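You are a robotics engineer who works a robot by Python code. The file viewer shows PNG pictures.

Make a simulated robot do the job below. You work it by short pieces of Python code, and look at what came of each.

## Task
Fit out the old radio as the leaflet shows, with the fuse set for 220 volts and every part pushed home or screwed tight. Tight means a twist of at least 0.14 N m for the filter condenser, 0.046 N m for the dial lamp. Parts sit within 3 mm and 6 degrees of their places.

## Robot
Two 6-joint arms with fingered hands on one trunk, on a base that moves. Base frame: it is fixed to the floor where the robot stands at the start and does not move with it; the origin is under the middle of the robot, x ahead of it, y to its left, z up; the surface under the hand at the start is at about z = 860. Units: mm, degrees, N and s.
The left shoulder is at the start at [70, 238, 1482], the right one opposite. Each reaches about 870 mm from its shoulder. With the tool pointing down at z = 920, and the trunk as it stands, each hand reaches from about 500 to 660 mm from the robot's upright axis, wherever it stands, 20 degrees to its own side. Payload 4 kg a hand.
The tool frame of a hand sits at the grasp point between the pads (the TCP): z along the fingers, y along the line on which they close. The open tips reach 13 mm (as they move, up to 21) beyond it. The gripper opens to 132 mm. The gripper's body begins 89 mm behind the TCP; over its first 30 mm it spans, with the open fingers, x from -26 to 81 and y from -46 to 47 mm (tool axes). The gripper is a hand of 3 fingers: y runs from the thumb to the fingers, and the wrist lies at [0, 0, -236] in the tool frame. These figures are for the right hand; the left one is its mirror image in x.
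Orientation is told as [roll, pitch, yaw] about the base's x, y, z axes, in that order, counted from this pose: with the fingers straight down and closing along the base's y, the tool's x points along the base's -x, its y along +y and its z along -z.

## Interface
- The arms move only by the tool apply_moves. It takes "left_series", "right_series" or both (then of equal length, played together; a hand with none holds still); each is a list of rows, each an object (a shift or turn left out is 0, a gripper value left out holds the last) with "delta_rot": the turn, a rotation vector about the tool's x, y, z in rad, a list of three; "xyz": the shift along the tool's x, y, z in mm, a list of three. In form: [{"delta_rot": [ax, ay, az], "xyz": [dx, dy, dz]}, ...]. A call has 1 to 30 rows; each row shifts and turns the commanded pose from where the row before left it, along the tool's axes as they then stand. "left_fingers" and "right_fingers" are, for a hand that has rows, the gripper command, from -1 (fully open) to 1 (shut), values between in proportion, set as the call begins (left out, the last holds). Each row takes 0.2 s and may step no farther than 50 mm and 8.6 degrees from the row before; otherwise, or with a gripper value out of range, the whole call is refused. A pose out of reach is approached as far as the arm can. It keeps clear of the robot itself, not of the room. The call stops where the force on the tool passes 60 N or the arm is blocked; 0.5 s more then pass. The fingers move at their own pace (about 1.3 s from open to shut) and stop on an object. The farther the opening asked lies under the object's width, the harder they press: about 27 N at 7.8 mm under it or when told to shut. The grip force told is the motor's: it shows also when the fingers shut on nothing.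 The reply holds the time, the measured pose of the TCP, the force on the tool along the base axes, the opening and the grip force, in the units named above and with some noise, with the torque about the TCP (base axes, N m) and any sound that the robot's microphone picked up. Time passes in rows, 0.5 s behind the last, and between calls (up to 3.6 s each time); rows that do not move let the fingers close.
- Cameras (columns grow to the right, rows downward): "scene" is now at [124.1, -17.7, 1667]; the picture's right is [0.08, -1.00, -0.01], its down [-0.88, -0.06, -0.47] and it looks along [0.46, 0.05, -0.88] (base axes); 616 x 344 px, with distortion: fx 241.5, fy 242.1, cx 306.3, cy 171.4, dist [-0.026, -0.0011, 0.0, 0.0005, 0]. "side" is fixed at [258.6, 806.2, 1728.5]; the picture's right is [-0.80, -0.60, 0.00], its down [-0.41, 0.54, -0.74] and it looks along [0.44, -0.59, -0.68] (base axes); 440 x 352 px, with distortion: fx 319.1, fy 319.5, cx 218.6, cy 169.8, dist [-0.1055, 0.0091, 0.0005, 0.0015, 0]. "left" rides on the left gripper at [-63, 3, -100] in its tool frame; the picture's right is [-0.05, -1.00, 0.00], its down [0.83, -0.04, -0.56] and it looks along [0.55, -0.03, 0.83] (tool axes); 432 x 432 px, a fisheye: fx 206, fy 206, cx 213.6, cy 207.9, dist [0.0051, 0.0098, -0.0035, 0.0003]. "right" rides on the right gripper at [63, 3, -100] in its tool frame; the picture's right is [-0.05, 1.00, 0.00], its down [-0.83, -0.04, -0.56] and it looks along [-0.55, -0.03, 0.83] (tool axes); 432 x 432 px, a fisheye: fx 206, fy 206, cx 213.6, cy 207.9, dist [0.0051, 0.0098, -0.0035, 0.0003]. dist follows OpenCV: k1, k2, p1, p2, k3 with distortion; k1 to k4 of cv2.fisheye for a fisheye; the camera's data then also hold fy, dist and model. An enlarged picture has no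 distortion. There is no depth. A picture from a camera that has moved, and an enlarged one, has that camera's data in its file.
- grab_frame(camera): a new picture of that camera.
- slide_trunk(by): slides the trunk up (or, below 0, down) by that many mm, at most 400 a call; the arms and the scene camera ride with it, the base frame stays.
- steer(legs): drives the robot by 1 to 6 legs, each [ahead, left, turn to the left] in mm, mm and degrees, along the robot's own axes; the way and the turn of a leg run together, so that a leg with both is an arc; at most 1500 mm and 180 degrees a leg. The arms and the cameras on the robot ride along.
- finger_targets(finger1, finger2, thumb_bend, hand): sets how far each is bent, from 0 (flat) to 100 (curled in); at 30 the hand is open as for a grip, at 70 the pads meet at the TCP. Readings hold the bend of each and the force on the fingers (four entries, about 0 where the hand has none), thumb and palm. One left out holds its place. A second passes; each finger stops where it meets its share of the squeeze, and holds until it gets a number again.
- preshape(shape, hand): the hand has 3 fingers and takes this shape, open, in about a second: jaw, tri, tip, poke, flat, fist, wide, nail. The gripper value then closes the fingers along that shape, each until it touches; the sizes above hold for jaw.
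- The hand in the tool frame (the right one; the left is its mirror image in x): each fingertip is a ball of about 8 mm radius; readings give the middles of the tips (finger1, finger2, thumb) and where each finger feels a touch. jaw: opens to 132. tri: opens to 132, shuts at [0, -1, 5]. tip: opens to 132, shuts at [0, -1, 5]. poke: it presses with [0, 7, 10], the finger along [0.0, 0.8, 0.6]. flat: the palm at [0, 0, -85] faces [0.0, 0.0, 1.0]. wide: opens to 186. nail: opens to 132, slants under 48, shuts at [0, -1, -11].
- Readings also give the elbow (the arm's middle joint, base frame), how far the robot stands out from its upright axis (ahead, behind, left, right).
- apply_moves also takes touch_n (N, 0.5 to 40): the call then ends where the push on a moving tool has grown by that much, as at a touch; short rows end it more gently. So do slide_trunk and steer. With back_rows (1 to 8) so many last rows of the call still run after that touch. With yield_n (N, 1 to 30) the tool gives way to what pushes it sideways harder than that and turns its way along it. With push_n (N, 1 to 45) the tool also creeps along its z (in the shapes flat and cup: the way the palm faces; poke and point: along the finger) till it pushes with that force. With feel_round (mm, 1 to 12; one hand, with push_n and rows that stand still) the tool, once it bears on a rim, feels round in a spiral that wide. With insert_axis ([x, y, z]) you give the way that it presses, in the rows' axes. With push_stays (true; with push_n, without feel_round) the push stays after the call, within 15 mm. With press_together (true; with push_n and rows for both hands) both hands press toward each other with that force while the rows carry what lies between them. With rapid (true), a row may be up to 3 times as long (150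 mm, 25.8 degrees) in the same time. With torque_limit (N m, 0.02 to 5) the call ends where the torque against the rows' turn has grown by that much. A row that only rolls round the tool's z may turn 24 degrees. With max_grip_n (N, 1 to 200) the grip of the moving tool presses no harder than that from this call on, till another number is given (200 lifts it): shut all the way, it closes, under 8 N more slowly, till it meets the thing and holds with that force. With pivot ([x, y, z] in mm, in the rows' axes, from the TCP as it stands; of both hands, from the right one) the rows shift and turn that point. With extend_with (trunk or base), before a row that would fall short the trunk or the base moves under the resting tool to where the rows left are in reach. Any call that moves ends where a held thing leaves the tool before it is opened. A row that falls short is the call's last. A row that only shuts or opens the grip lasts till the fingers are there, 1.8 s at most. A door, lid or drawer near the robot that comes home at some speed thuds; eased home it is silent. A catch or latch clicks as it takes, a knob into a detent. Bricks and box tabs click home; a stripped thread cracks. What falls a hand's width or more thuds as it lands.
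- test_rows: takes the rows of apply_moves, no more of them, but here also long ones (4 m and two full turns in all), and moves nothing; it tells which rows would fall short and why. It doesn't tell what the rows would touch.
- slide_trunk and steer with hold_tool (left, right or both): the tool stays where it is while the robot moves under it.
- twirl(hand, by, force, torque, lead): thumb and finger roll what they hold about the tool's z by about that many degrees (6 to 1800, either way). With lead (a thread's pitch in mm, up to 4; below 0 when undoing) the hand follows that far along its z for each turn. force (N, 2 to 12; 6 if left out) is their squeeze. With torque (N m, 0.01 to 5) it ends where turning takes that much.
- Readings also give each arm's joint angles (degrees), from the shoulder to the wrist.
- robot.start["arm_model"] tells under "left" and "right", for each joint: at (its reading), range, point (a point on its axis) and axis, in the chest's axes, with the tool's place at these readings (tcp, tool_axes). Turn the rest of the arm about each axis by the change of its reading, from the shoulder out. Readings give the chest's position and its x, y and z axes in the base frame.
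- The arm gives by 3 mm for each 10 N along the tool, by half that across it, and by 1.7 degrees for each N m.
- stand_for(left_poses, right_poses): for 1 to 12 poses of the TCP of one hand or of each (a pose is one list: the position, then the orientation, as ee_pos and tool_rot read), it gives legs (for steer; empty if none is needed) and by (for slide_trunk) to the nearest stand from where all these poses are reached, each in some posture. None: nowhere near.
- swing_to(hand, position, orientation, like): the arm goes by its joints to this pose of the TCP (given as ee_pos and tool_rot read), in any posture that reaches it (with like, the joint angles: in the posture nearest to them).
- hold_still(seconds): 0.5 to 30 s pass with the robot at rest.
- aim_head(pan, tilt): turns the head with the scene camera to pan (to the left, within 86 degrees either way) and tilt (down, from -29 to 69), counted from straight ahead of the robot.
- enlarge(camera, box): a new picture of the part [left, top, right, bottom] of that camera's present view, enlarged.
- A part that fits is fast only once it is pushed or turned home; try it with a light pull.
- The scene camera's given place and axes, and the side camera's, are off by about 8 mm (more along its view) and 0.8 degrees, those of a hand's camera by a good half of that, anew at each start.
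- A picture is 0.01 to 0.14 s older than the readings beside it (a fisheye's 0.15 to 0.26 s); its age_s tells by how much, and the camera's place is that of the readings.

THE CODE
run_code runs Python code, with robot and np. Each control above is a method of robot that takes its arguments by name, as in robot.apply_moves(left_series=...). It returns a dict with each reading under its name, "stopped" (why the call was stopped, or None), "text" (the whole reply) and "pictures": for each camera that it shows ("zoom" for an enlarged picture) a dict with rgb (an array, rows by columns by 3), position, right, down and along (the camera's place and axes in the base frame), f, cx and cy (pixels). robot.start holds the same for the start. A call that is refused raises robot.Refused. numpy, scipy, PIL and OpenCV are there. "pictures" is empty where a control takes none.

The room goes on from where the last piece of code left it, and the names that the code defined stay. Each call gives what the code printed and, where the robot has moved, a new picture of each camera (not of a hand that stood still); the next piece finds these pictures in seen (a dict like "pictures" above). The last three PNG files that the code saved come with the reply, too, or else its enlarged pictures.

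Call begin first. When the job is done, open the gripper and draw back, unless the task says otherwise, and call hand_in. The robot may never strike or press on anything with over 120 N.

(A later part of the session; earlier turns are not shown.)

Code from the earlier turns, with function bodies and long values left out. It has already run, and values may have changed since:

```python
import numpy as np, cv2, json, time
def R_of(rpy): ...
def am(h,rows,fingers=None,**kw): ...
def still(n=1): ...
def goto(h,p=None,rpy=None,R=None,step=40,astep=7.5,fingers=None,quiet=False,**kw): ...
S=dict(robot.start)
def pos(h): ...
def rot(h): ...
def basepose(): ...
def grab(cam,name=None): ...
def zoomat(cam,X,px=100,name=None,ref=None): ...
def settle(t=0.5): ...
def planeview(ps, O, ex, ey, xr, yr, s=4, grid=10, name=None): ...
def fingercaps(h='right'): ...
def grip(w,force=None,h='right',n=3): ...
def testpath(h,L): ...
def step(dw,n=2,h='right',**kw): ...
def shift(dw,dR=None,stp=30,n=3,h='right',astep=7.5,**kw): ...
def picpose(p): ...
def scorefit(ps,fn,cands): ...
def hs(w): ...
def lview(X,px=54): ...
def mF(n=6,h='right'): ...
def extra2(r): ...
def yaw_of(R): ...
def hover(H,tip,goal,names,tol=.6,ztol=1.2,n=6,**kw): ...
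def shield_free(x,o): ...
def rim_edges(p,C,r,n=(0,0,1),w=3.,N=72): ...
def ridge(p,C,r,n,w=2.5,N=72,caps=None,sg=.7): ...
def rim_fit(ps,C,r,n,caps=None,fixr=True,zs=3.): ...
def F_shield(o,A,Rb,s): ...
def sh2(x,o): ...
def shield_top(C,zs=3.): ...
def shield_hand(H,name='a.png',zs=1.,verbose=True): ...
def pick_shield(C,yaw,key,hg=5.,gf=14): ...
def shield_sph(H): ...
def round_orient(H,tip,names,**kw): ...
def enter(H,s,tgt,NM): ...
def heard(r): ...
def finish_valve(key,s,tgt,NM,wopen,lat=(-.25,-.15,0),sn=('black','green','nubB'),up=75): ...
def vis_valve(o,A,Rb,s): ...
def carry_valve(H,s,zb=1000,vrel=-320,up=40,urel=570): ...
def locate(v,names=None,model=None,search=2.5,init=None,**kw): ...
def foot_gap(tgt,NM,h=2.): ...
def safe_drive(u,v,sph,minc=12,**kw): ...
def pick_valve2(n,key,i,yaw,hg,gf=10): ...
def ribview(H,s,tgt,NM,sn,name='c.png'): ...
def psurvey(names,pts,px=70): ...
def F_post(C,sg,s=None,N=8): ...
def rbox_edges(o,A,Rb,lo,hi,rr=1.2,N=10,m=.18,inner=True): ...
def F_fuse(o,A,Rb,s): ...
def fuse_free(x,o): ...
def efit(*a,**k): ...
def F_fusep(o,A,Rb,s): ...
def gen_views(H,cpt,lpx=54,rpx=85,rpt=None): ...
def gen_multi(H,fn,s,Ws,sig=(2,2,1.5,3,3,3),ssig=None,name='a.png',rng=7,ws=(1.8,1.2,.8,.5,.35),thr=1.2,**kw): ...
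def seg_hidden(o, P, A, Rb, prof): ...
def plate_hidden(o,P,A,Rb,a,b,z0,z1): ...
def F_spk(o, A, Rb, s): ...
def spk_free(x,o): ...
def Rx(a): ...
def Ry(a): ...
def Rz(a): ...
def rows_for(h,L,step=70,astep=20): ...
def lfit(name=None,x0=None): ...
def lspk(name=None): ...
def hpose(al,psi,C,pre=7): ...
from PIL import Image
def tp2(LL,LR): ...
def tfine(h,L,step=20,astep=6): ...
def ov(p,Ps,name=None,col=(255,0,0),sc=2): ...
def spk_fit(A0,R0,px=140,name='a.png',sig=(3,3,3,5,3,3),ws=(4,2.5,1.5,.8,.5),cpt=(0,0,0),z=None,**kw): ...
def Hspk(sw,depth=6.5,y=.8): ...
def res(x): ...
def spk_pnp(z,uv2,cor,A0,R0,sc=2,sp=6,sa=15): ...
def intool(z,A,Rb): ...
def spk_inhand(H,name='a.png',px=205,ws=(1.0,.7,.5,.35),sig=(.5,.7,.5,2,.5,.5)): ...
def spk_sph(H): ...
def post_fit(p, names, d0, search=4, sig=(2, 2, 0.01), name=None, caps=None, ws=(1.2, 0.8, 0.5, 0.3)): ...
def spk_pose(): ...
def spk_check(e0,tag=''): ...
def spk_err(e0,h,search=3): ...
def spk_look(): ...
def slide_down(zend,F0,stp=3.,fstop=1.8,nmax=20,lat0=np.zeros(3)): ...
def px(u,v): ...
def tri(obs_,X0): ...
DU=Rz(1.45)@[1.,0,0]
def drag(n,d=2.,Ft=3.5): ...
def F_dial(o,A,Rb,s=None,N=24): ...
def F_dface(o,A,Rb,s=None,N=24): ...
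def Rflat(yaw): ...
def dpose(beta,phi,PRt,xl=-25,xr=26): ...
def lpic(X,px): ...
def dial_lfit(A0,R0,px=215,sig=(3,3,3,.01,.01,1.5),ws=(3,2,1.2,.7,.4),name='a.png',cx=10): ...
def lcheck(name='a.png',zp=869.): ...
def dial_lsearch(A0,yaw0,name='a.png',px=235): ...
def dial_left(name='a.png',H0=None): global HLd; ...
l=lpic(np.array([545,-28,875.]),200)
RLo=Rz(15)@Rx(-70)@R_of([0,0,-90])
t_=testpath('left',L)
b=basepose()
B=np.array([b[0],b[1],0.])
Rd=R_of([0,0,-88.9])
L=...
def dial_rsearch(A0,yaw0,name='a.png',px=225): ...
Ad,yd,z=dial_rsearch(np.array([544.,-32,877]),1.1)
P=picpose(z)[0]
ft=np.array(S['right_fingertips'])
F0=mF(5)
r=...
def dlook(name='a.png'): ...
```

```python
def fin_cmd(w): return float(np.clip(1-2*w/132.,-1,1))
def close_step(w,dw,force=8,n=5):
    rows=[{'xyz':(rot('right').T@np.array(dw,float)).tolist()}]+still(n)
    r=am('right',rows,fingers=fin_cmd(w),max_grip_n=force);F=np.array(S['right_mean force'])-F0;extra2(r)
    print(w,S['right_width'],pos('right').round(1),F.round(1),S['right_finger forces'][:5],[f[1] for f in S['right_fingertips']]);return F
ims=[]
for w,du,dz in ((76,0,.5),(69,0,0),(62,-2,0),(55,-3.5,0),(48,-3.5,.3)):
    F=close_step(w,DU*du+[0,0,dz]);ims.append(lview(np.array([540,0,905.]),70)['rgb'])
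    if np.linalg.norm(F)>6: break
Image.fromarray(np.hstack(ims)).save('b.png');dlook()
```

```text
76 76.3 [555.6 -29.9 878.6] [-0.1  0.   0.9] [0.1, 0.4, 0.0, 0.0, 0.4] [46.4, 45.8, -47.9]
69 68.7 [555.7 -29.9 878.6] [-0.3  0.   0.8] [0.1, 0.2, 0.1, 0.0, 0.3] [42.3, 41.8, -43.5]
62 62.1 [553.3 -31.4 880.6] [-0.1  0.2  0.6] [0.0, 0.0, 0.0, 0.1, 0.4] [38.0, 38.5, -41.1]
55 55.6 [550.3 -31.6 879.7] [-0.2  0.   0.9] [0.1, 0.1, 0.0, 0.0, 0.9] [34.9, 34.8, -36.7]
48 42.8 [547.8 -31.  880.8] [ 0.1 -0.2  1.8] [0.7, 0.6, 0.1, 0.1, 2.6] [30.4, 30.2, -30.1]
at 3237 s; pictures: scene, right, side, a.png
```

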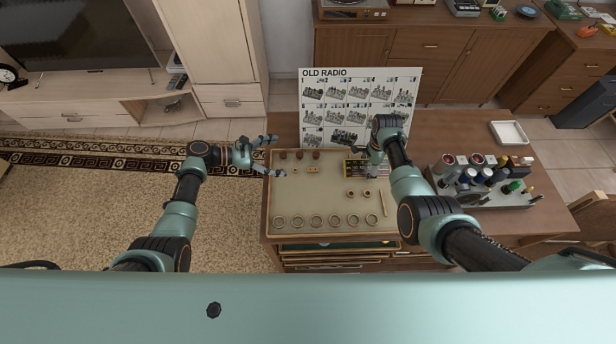

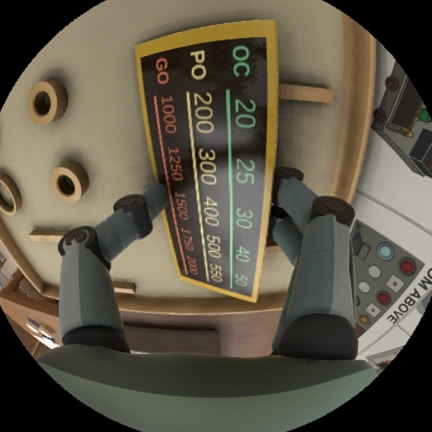

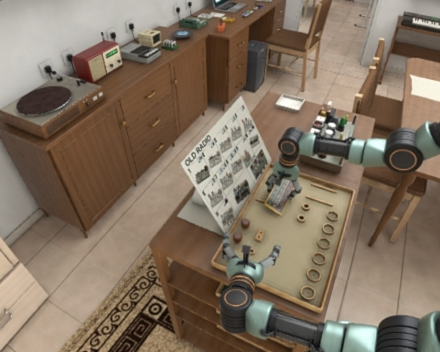

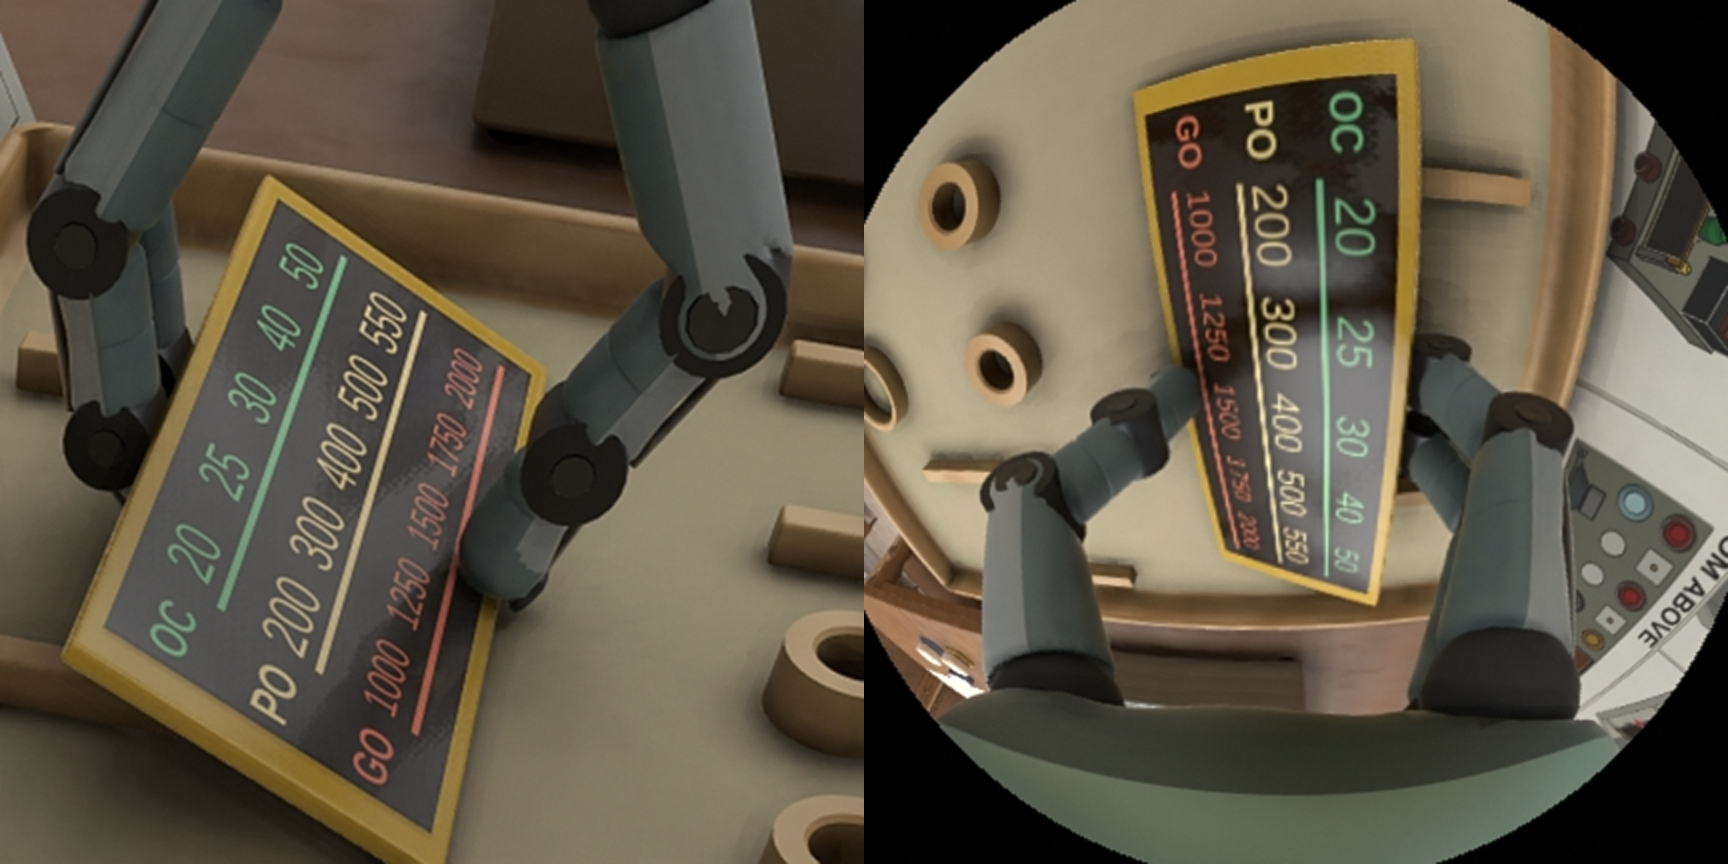

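```python
ims=[]
for w,du,dz in ((39,-2.5,0),(33,-3,.5),(27,-3,.5),(21,-3,1)):
    F=close_step(w,DU*du+[0,0,dz]);ims.append(lview(np.array([540,0,905.]),70)['rgb'])
    if np.linalg.norm(F)>6: break
dlook();Image.fromarray(np.hstack(ims)).save('c.png')
```

```text
39 38.0 [543.  -32.2 881.8] [0.2 0.3 4.5] [0.6, 0.5, 0.0, 0.1, 4.9] [25.9, 26.5, -26.1]
33 34.8 [541.  -30.9 880.5] [-0.6 -0.2  3.3] [0.4, 0.3, 0.0, 0.1, 3.5] [23.9, 25.0, -24.6]
27 23.7 [538.6 -30.9 882.1] [-0.5 -0.1  2.7] [0.3, 0.4, 0.0, 0.0, 2.9] [19.4, 19.4, -20.2]
21 17.9 [535.3 -31.1 883.3] [0.2 0.3 1.2] [0.2, 0.2, 0.0, 0.1, 0.8] [15.3, 16.5, -17.0]
at 3243 s; pictures: scene, right, side, a.png, c.png
```

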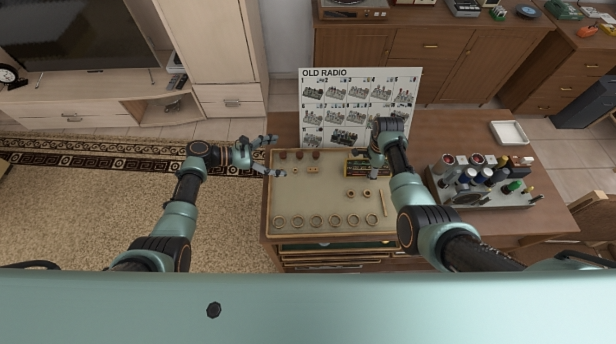

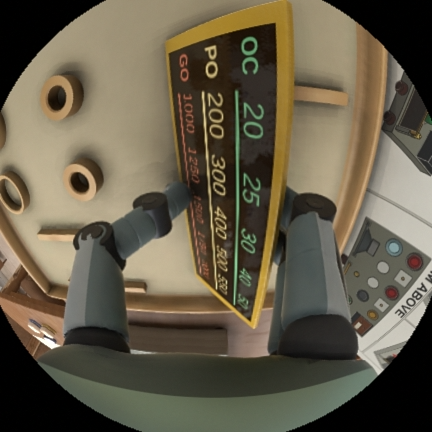

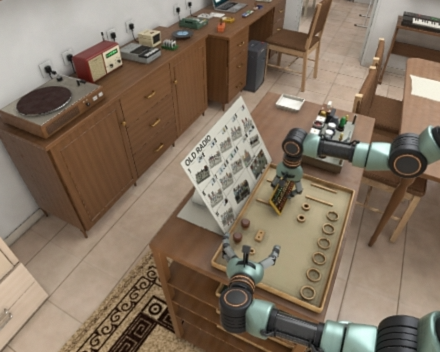

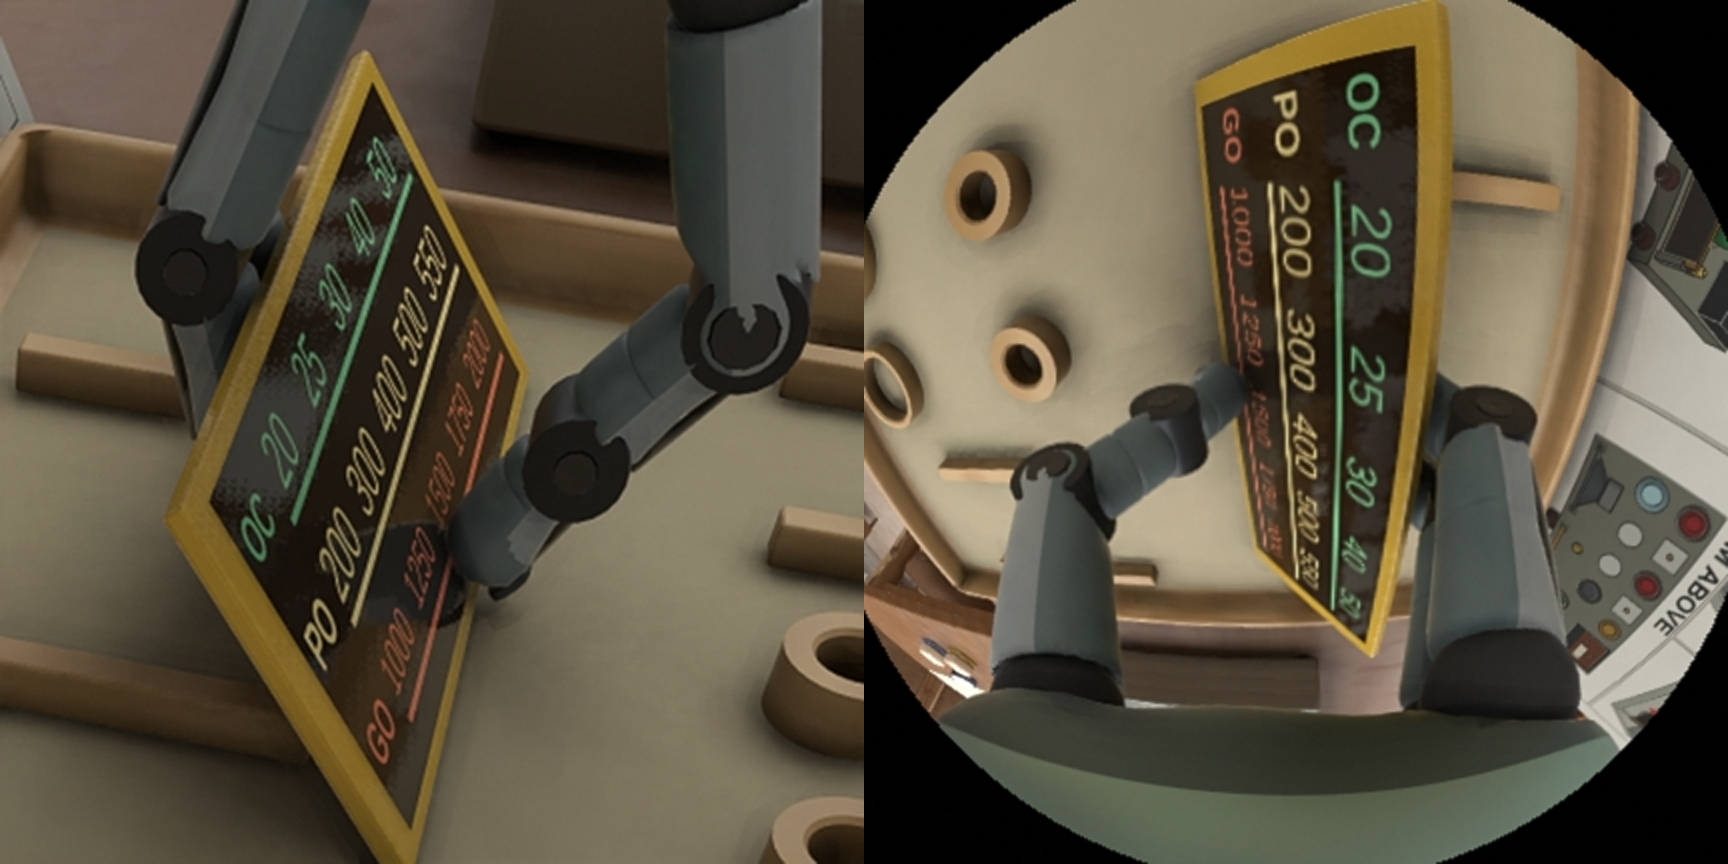

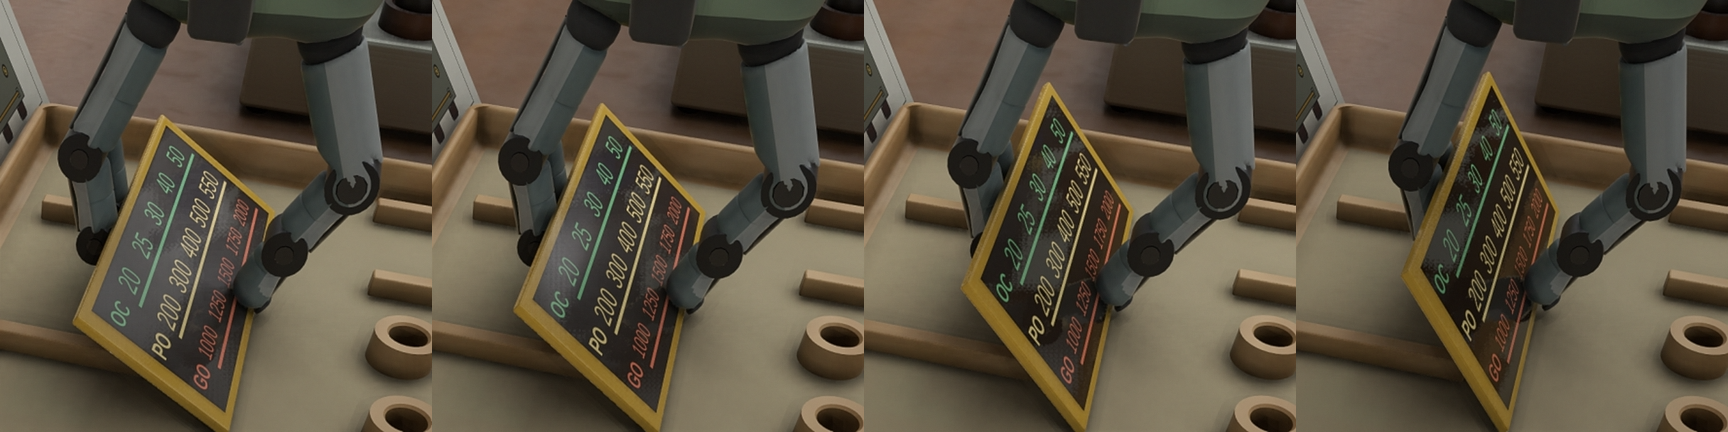

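```python
ims=[]
for w,du,dz in ((15,-1.5,1.5),(11.5,-2,2),(8,-2.5,3),(4.5,-3,4)):
    F=close_step(w,DU*du+[0,0,dz],force=5);ims.append(lview(np.array([535,0,905.]),70)['rgb'])
    if np.linalg.norm(F)>6: break
dlook();Image.fromarray(np.hstack(ims)).save('c.png')
```

```text
15 12.5 [533.7 -31.8 883.3] [0.2 0.3 0.7] [0.4, 0.3, 0.1, 0.0, 0.7] [14.2, 13.7, -14.2]
['stopped in row 6 (right hand): the held thing left the tool; the commanded pose is now the measured one']
11.5 12.8 [531.5 -31.1 884.6] [-0.   0.1  0.2] [0.1, 0.4, 0.0, 0.0, 0.0] [14.2, 13.7, -14.2]
8 11.6 [528.7 -31.  887.5] [0.3 0.1 0.4] [0.5, 0.8, 0.0, 0.1, 1.4] [11.6, 10.7, -11.2]
4.5 8.2 [525.9 -32.4 892.5] [ 0.6  0.3 -0.2] [1.0, 1.4, 0.1, 0.1, 2.2] [11.1, 8.8, -10.2]
at 3250 s; pictures: scene, right, side, a.png, c.png
```

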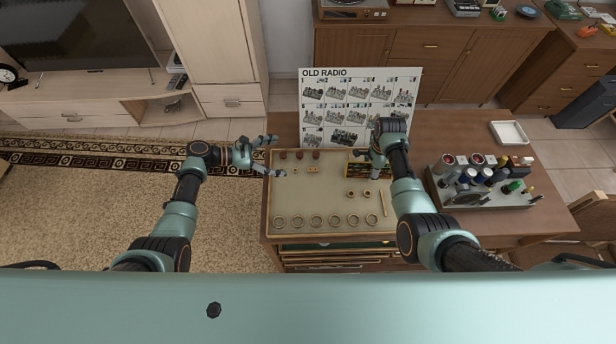

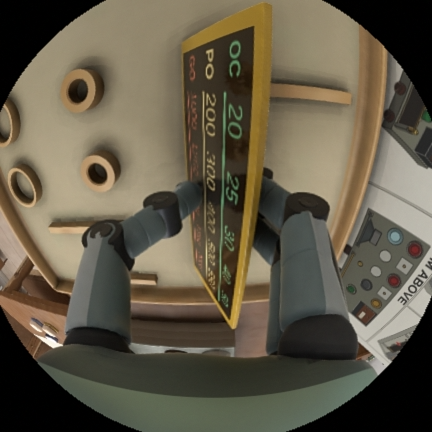

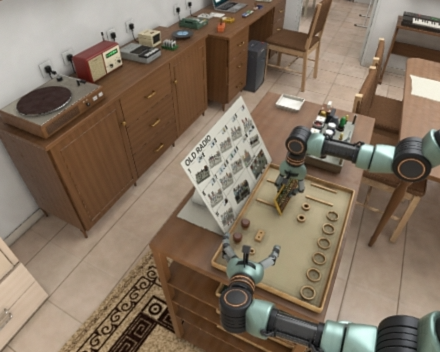

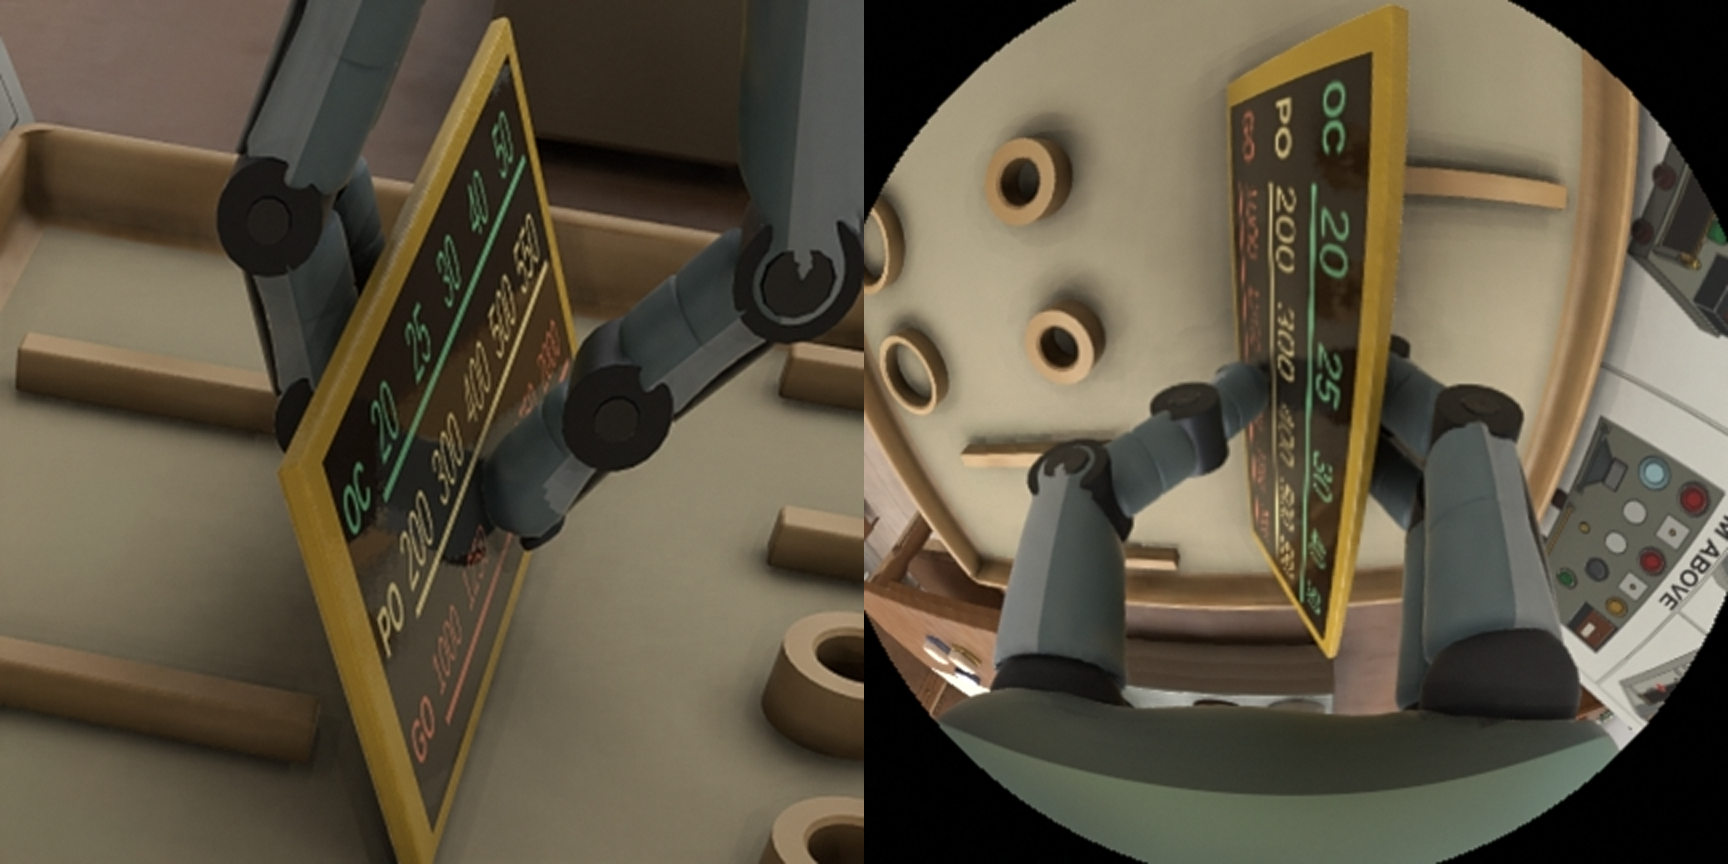

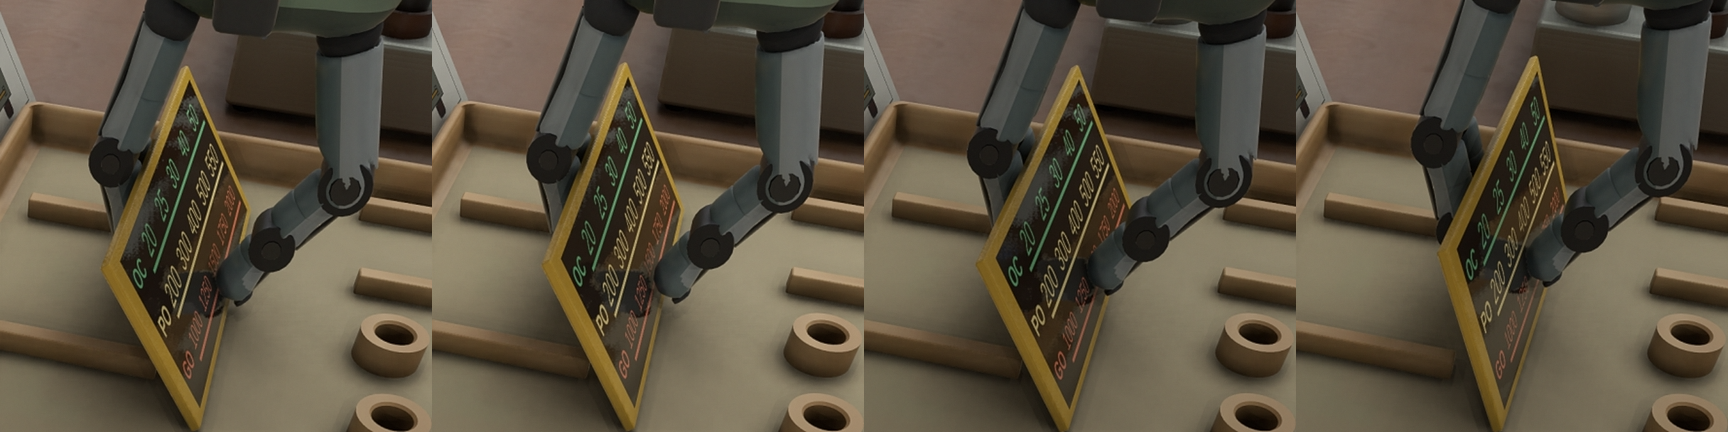

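```python
ims=[]
for w,du,dz in ((3,-3.5,2),(2,-3.5,2),(1,-3.5,1.5),(1,-2.5,1)):
    F=close_step(w,DU*du+[0,0,dz],force=5);ims.append(lview(np.array([525,0,905.]),70)['rgb'])
    if np.linalg.norm(F)>6: break
dlook();Image.fromarray(np.hstack(ims)).save('c.png')
```

```text
3 7.2 [522.8 -30.4 893.9] [ 0.  -0.  -0.7] [1.0, 1.3, 0.0, 0.0, 2.0] [9.7, 8.8, -10.2]
2 7.1 [519.6 -31.8 897.1] [-0. -0. -1.] [0.8, 1.0, 0.0, 0.1, 1.7] [9.7, 8.8, -10.2]
1 7.1 [516.3 -31.2 898. ] [-0.1  0.2 -1. ] [0.8, 1.1, 0.0, 0.1, 1.7] [9.7, 8.8, -10.2]
1 7.1 [513.3 -32.4 899.8] [ 0.4  0.1 -1.1] [0.7, 1.0, 0.0, 0.0, 1.8] [9.7, 8.8, -10.2]
at 3255 s; pictures: scene, right, side, a.png, c.png
```

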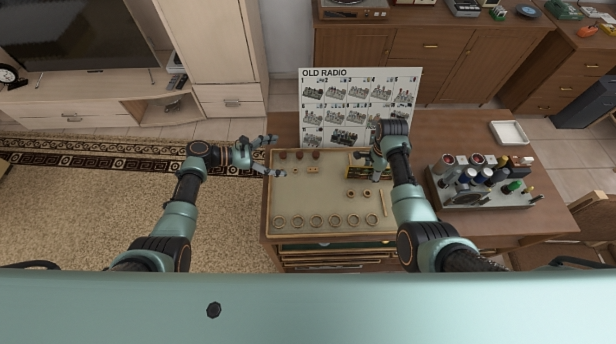

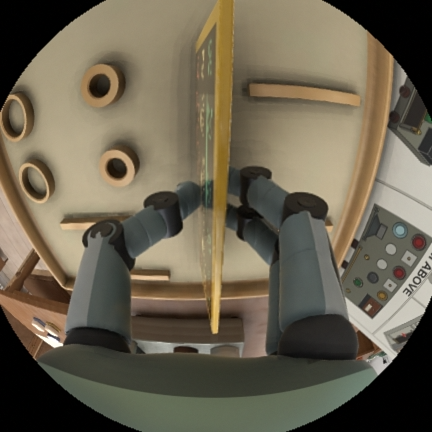

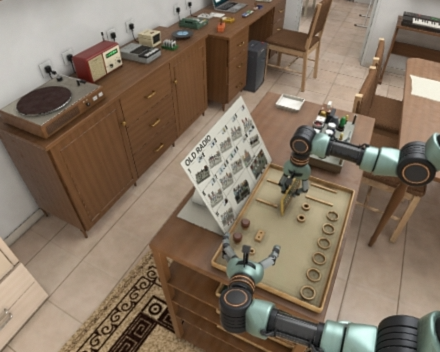

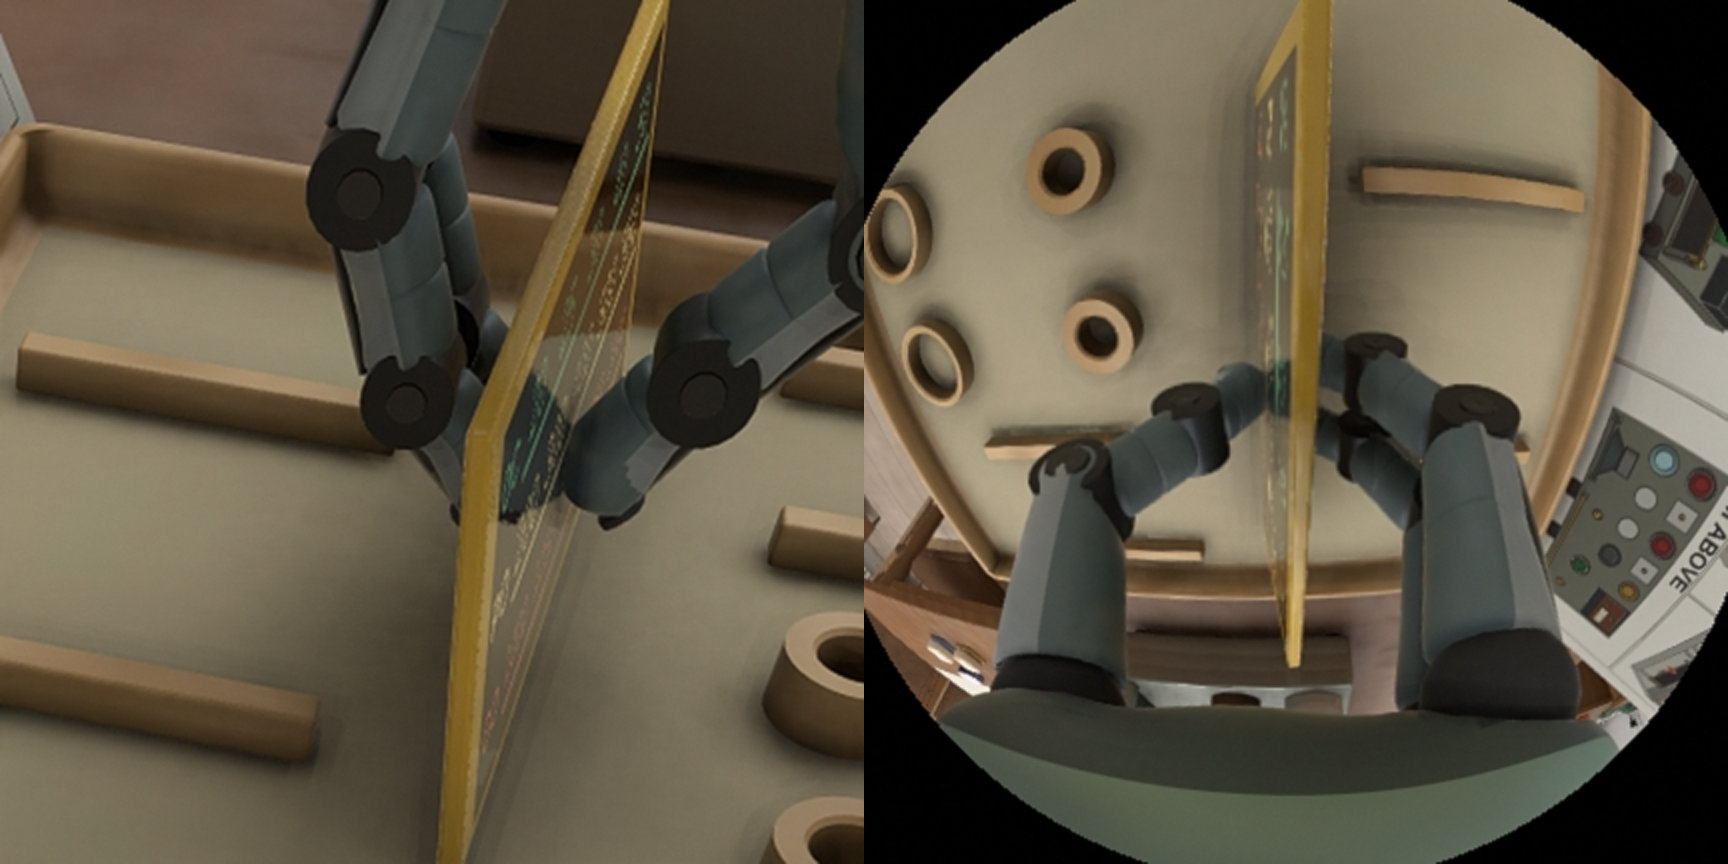

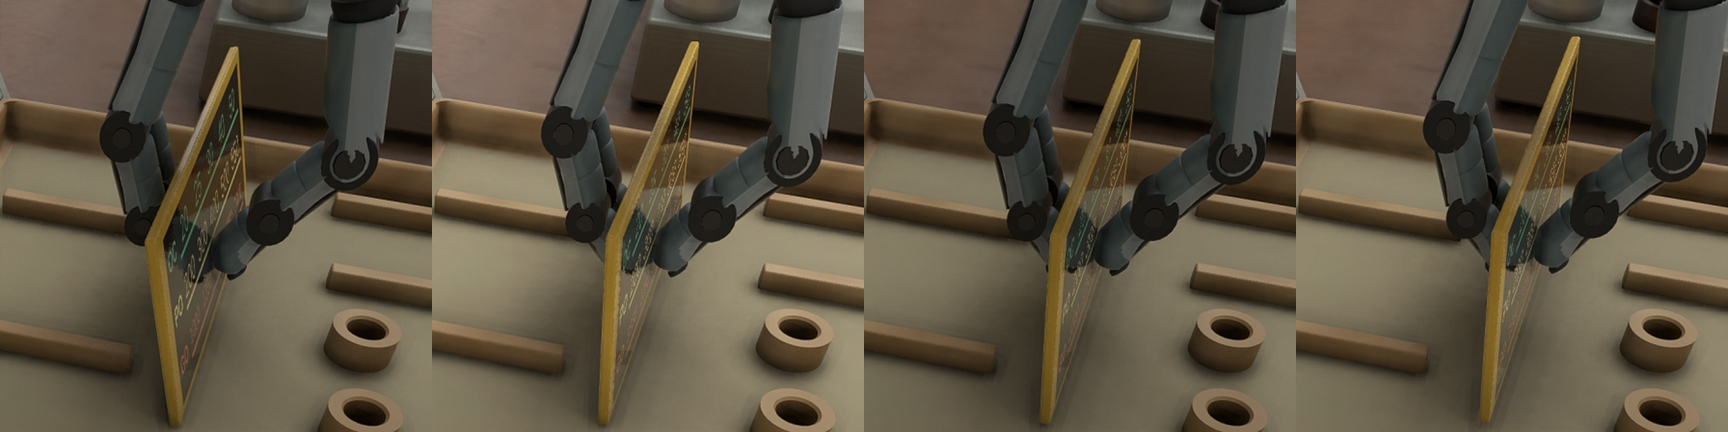

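```python
for i in range(7):
    r=step(np.array([0,0,-1.2]),n=4);F=np.array(S['right_mean force'])-F0;print(pos('right').round(1),F.round(1),S['right_finger forces'][:5]);extra2(r)
    if F[2]>-.1: break
F=close_step(7.5,[0,0,0],force=5,n=6)
ims=[lview(np.array([520,0,915.]),70)['rgb']]
for i in range(3):
    r=shift(np.array([0,0,10.]),stp=1.5,n=4);F=np.array(S['right_mean force'])-F0;print(pos('right').round(1),F.round(1),S['right_width'],S['right_finger forces'][:5]);extra2(r);ims.append(lview(np.array([520,0,915.]),70)['rgb'])
    if F[2]<-.7: break
dlook();Image.fromarray(np.hstack(ims)).save('c.png')
```

```text
[513.4 -32.3 897.6] [ 0.1  0.2 -0.9] [0.7, 1.1, 0.1, 0.0, 1.7]
[512.5 -33.4 896.6] [ 0.3 -0.1 -1.2] [0.8, 1.0, 0.1, 0.0, 1.7]
[513.9 -32.4 895.7] [ 0.3 -0.1 -0.8] [0.8, 1.1, 0.0, 0.0, 1.7]
[513.9 -32.3 895.3] [ 0.3 -0.3  0.2] [0.9, 1.2, 0.1, 0.0, 1.9]
7.5 9.4 [512.7 -32.9 893.7] [0.6 0.  0.5] [0.4, 0.4, 0.0, 0.0, 0.3] [9.7, 8.8, -10.0]
[512.9 -31.  903.1] [ 0.2  0.2 -0.7] 7.1 [0.3, 0.6, 0.1, 0.1, 0.9]
at 3264 s; pictures: scene, right, side, a.png, c.png
```

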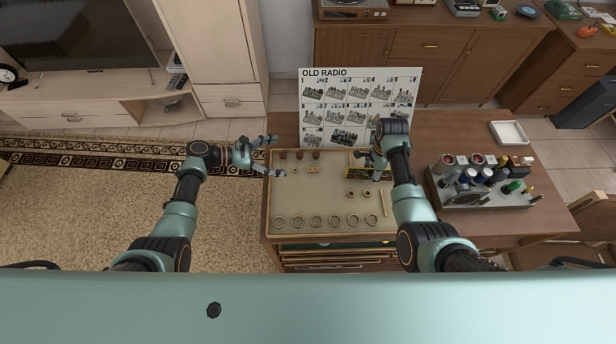

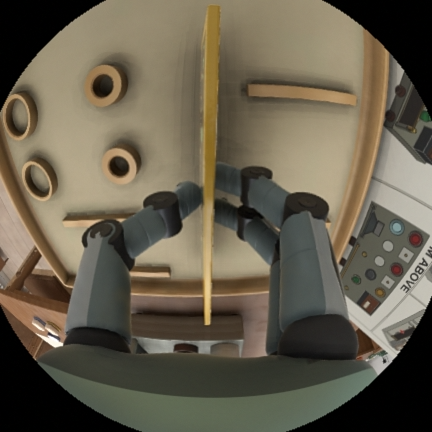

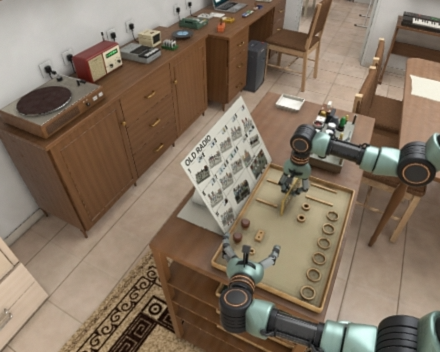

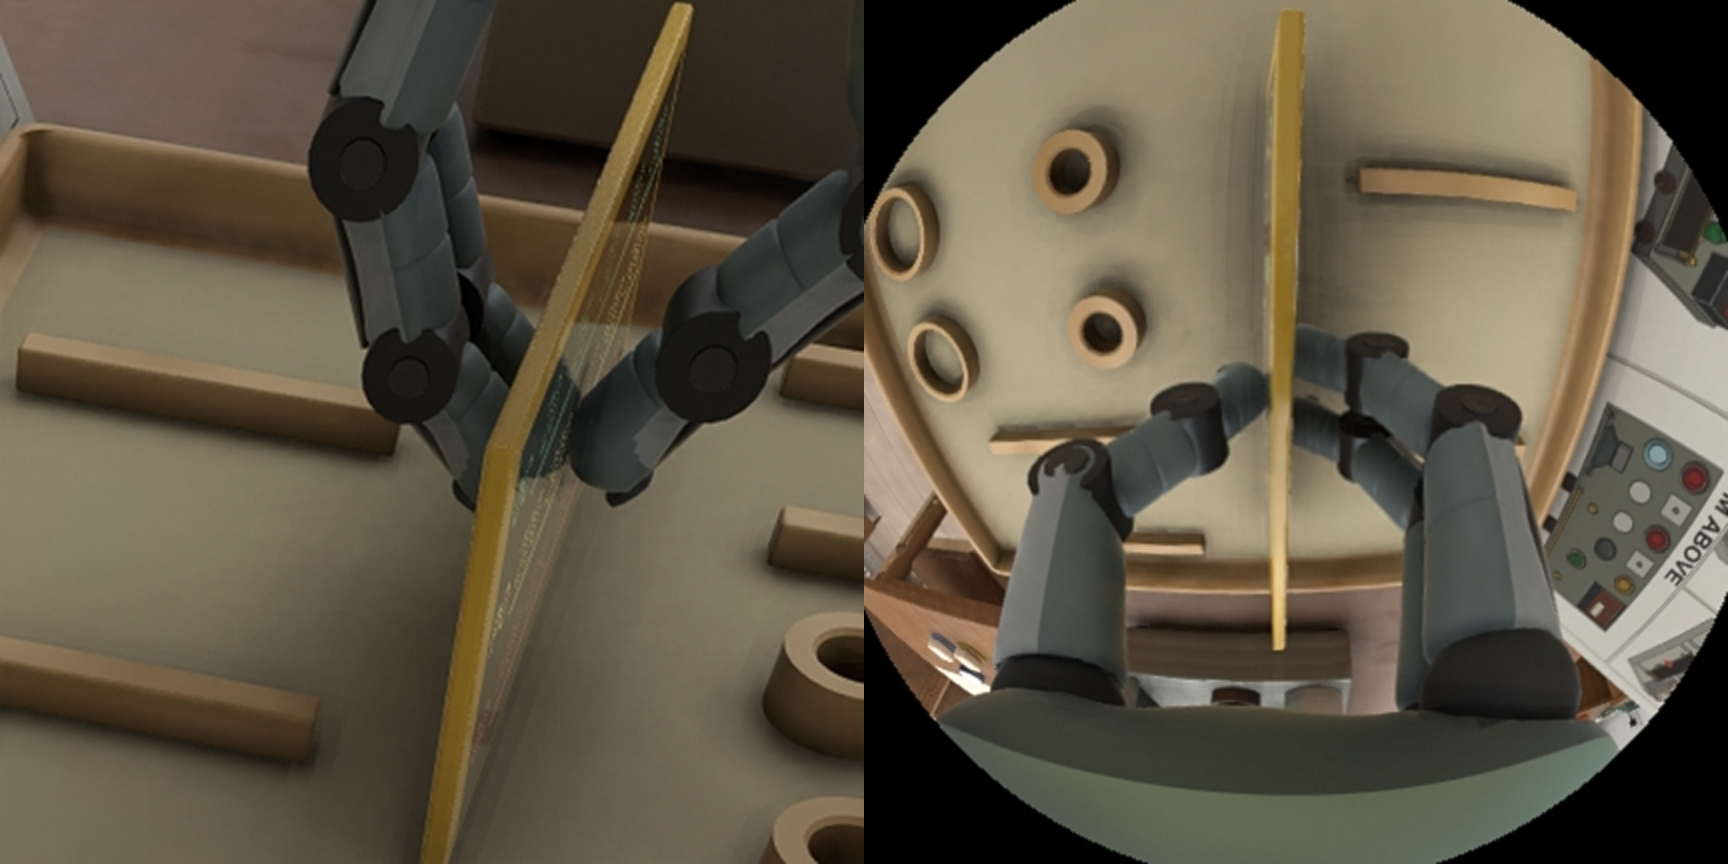

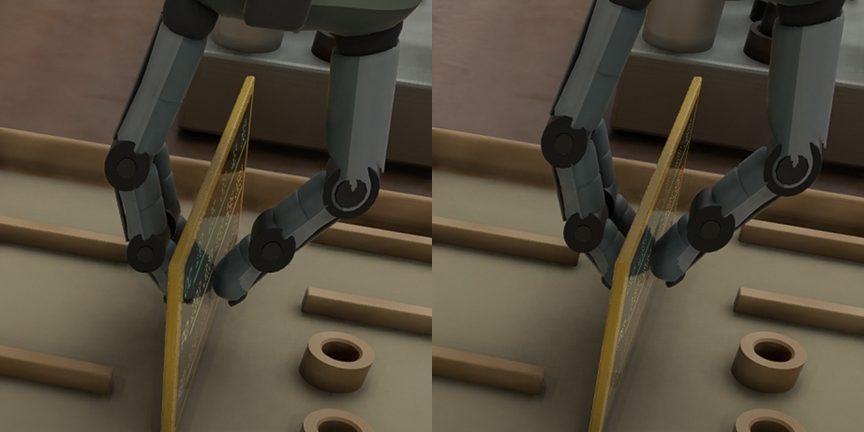

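```python
F=close_step(11.5,[0,0,0],force=5,n=6)
ims=[lview(np.array([520,0,925.]),70)['rgb']]
for dz in (10,10,932-923.1):
    r=shift(np.array([0,0,dz]),stp=2,n=4);F=np.array(S['right_mean force'])-F0;print(pos('right').round(1),F.round(1),S['right_width'],S['right_finger forces'][:5]);extra2(r);ims.append(lview(np.array([520,0,925.]),70)['rgb'])
    if F[2]<-.7: break
Image.fromarray(np.hstack(ims)).save('c.png')
RDv=Rz(1)@np.stack([[0,-1.,0],[0,0,-1.],[1.,0,0]],1);Av=np.array([511.5,-30,865.5+35.45])
z=zoomat('right',Av+[0,15,20],260);ov(z,[F_dial(z['position'],Av,RDv)[0]],'a.png')
l=lpic(Av+[0,20,10],90);ov(l,[F_dial(l['position'],Av,RDv)[0]],'b.png');
```

```text
11.5 11.4 [512.8 -31.  903.4] [0.4 0.2 0.1] [0.1, 0.0, 0.0, 0.1, 0.0] [12.2, 11.2, -11.9]
[513.2 -32.5 914. ] [0.2 0.2 0. ] 10.5 [0.1, 0.1, 0.0, 0.0, 0.0]
[514.9 -31.2 924.6] [0.6 0.1 0.2] 11.1 [0.1, 0.1, 0.0, 0.1, 0.0]
[514.1 -32.5 932.7] [ 0.3  0.2 -0.1] 11.2 [0.0, 0.0, 0.0, 0.0, 0.0]
at 3271 s; pictures: scene, right, side, c.png, a.png, b.png
```

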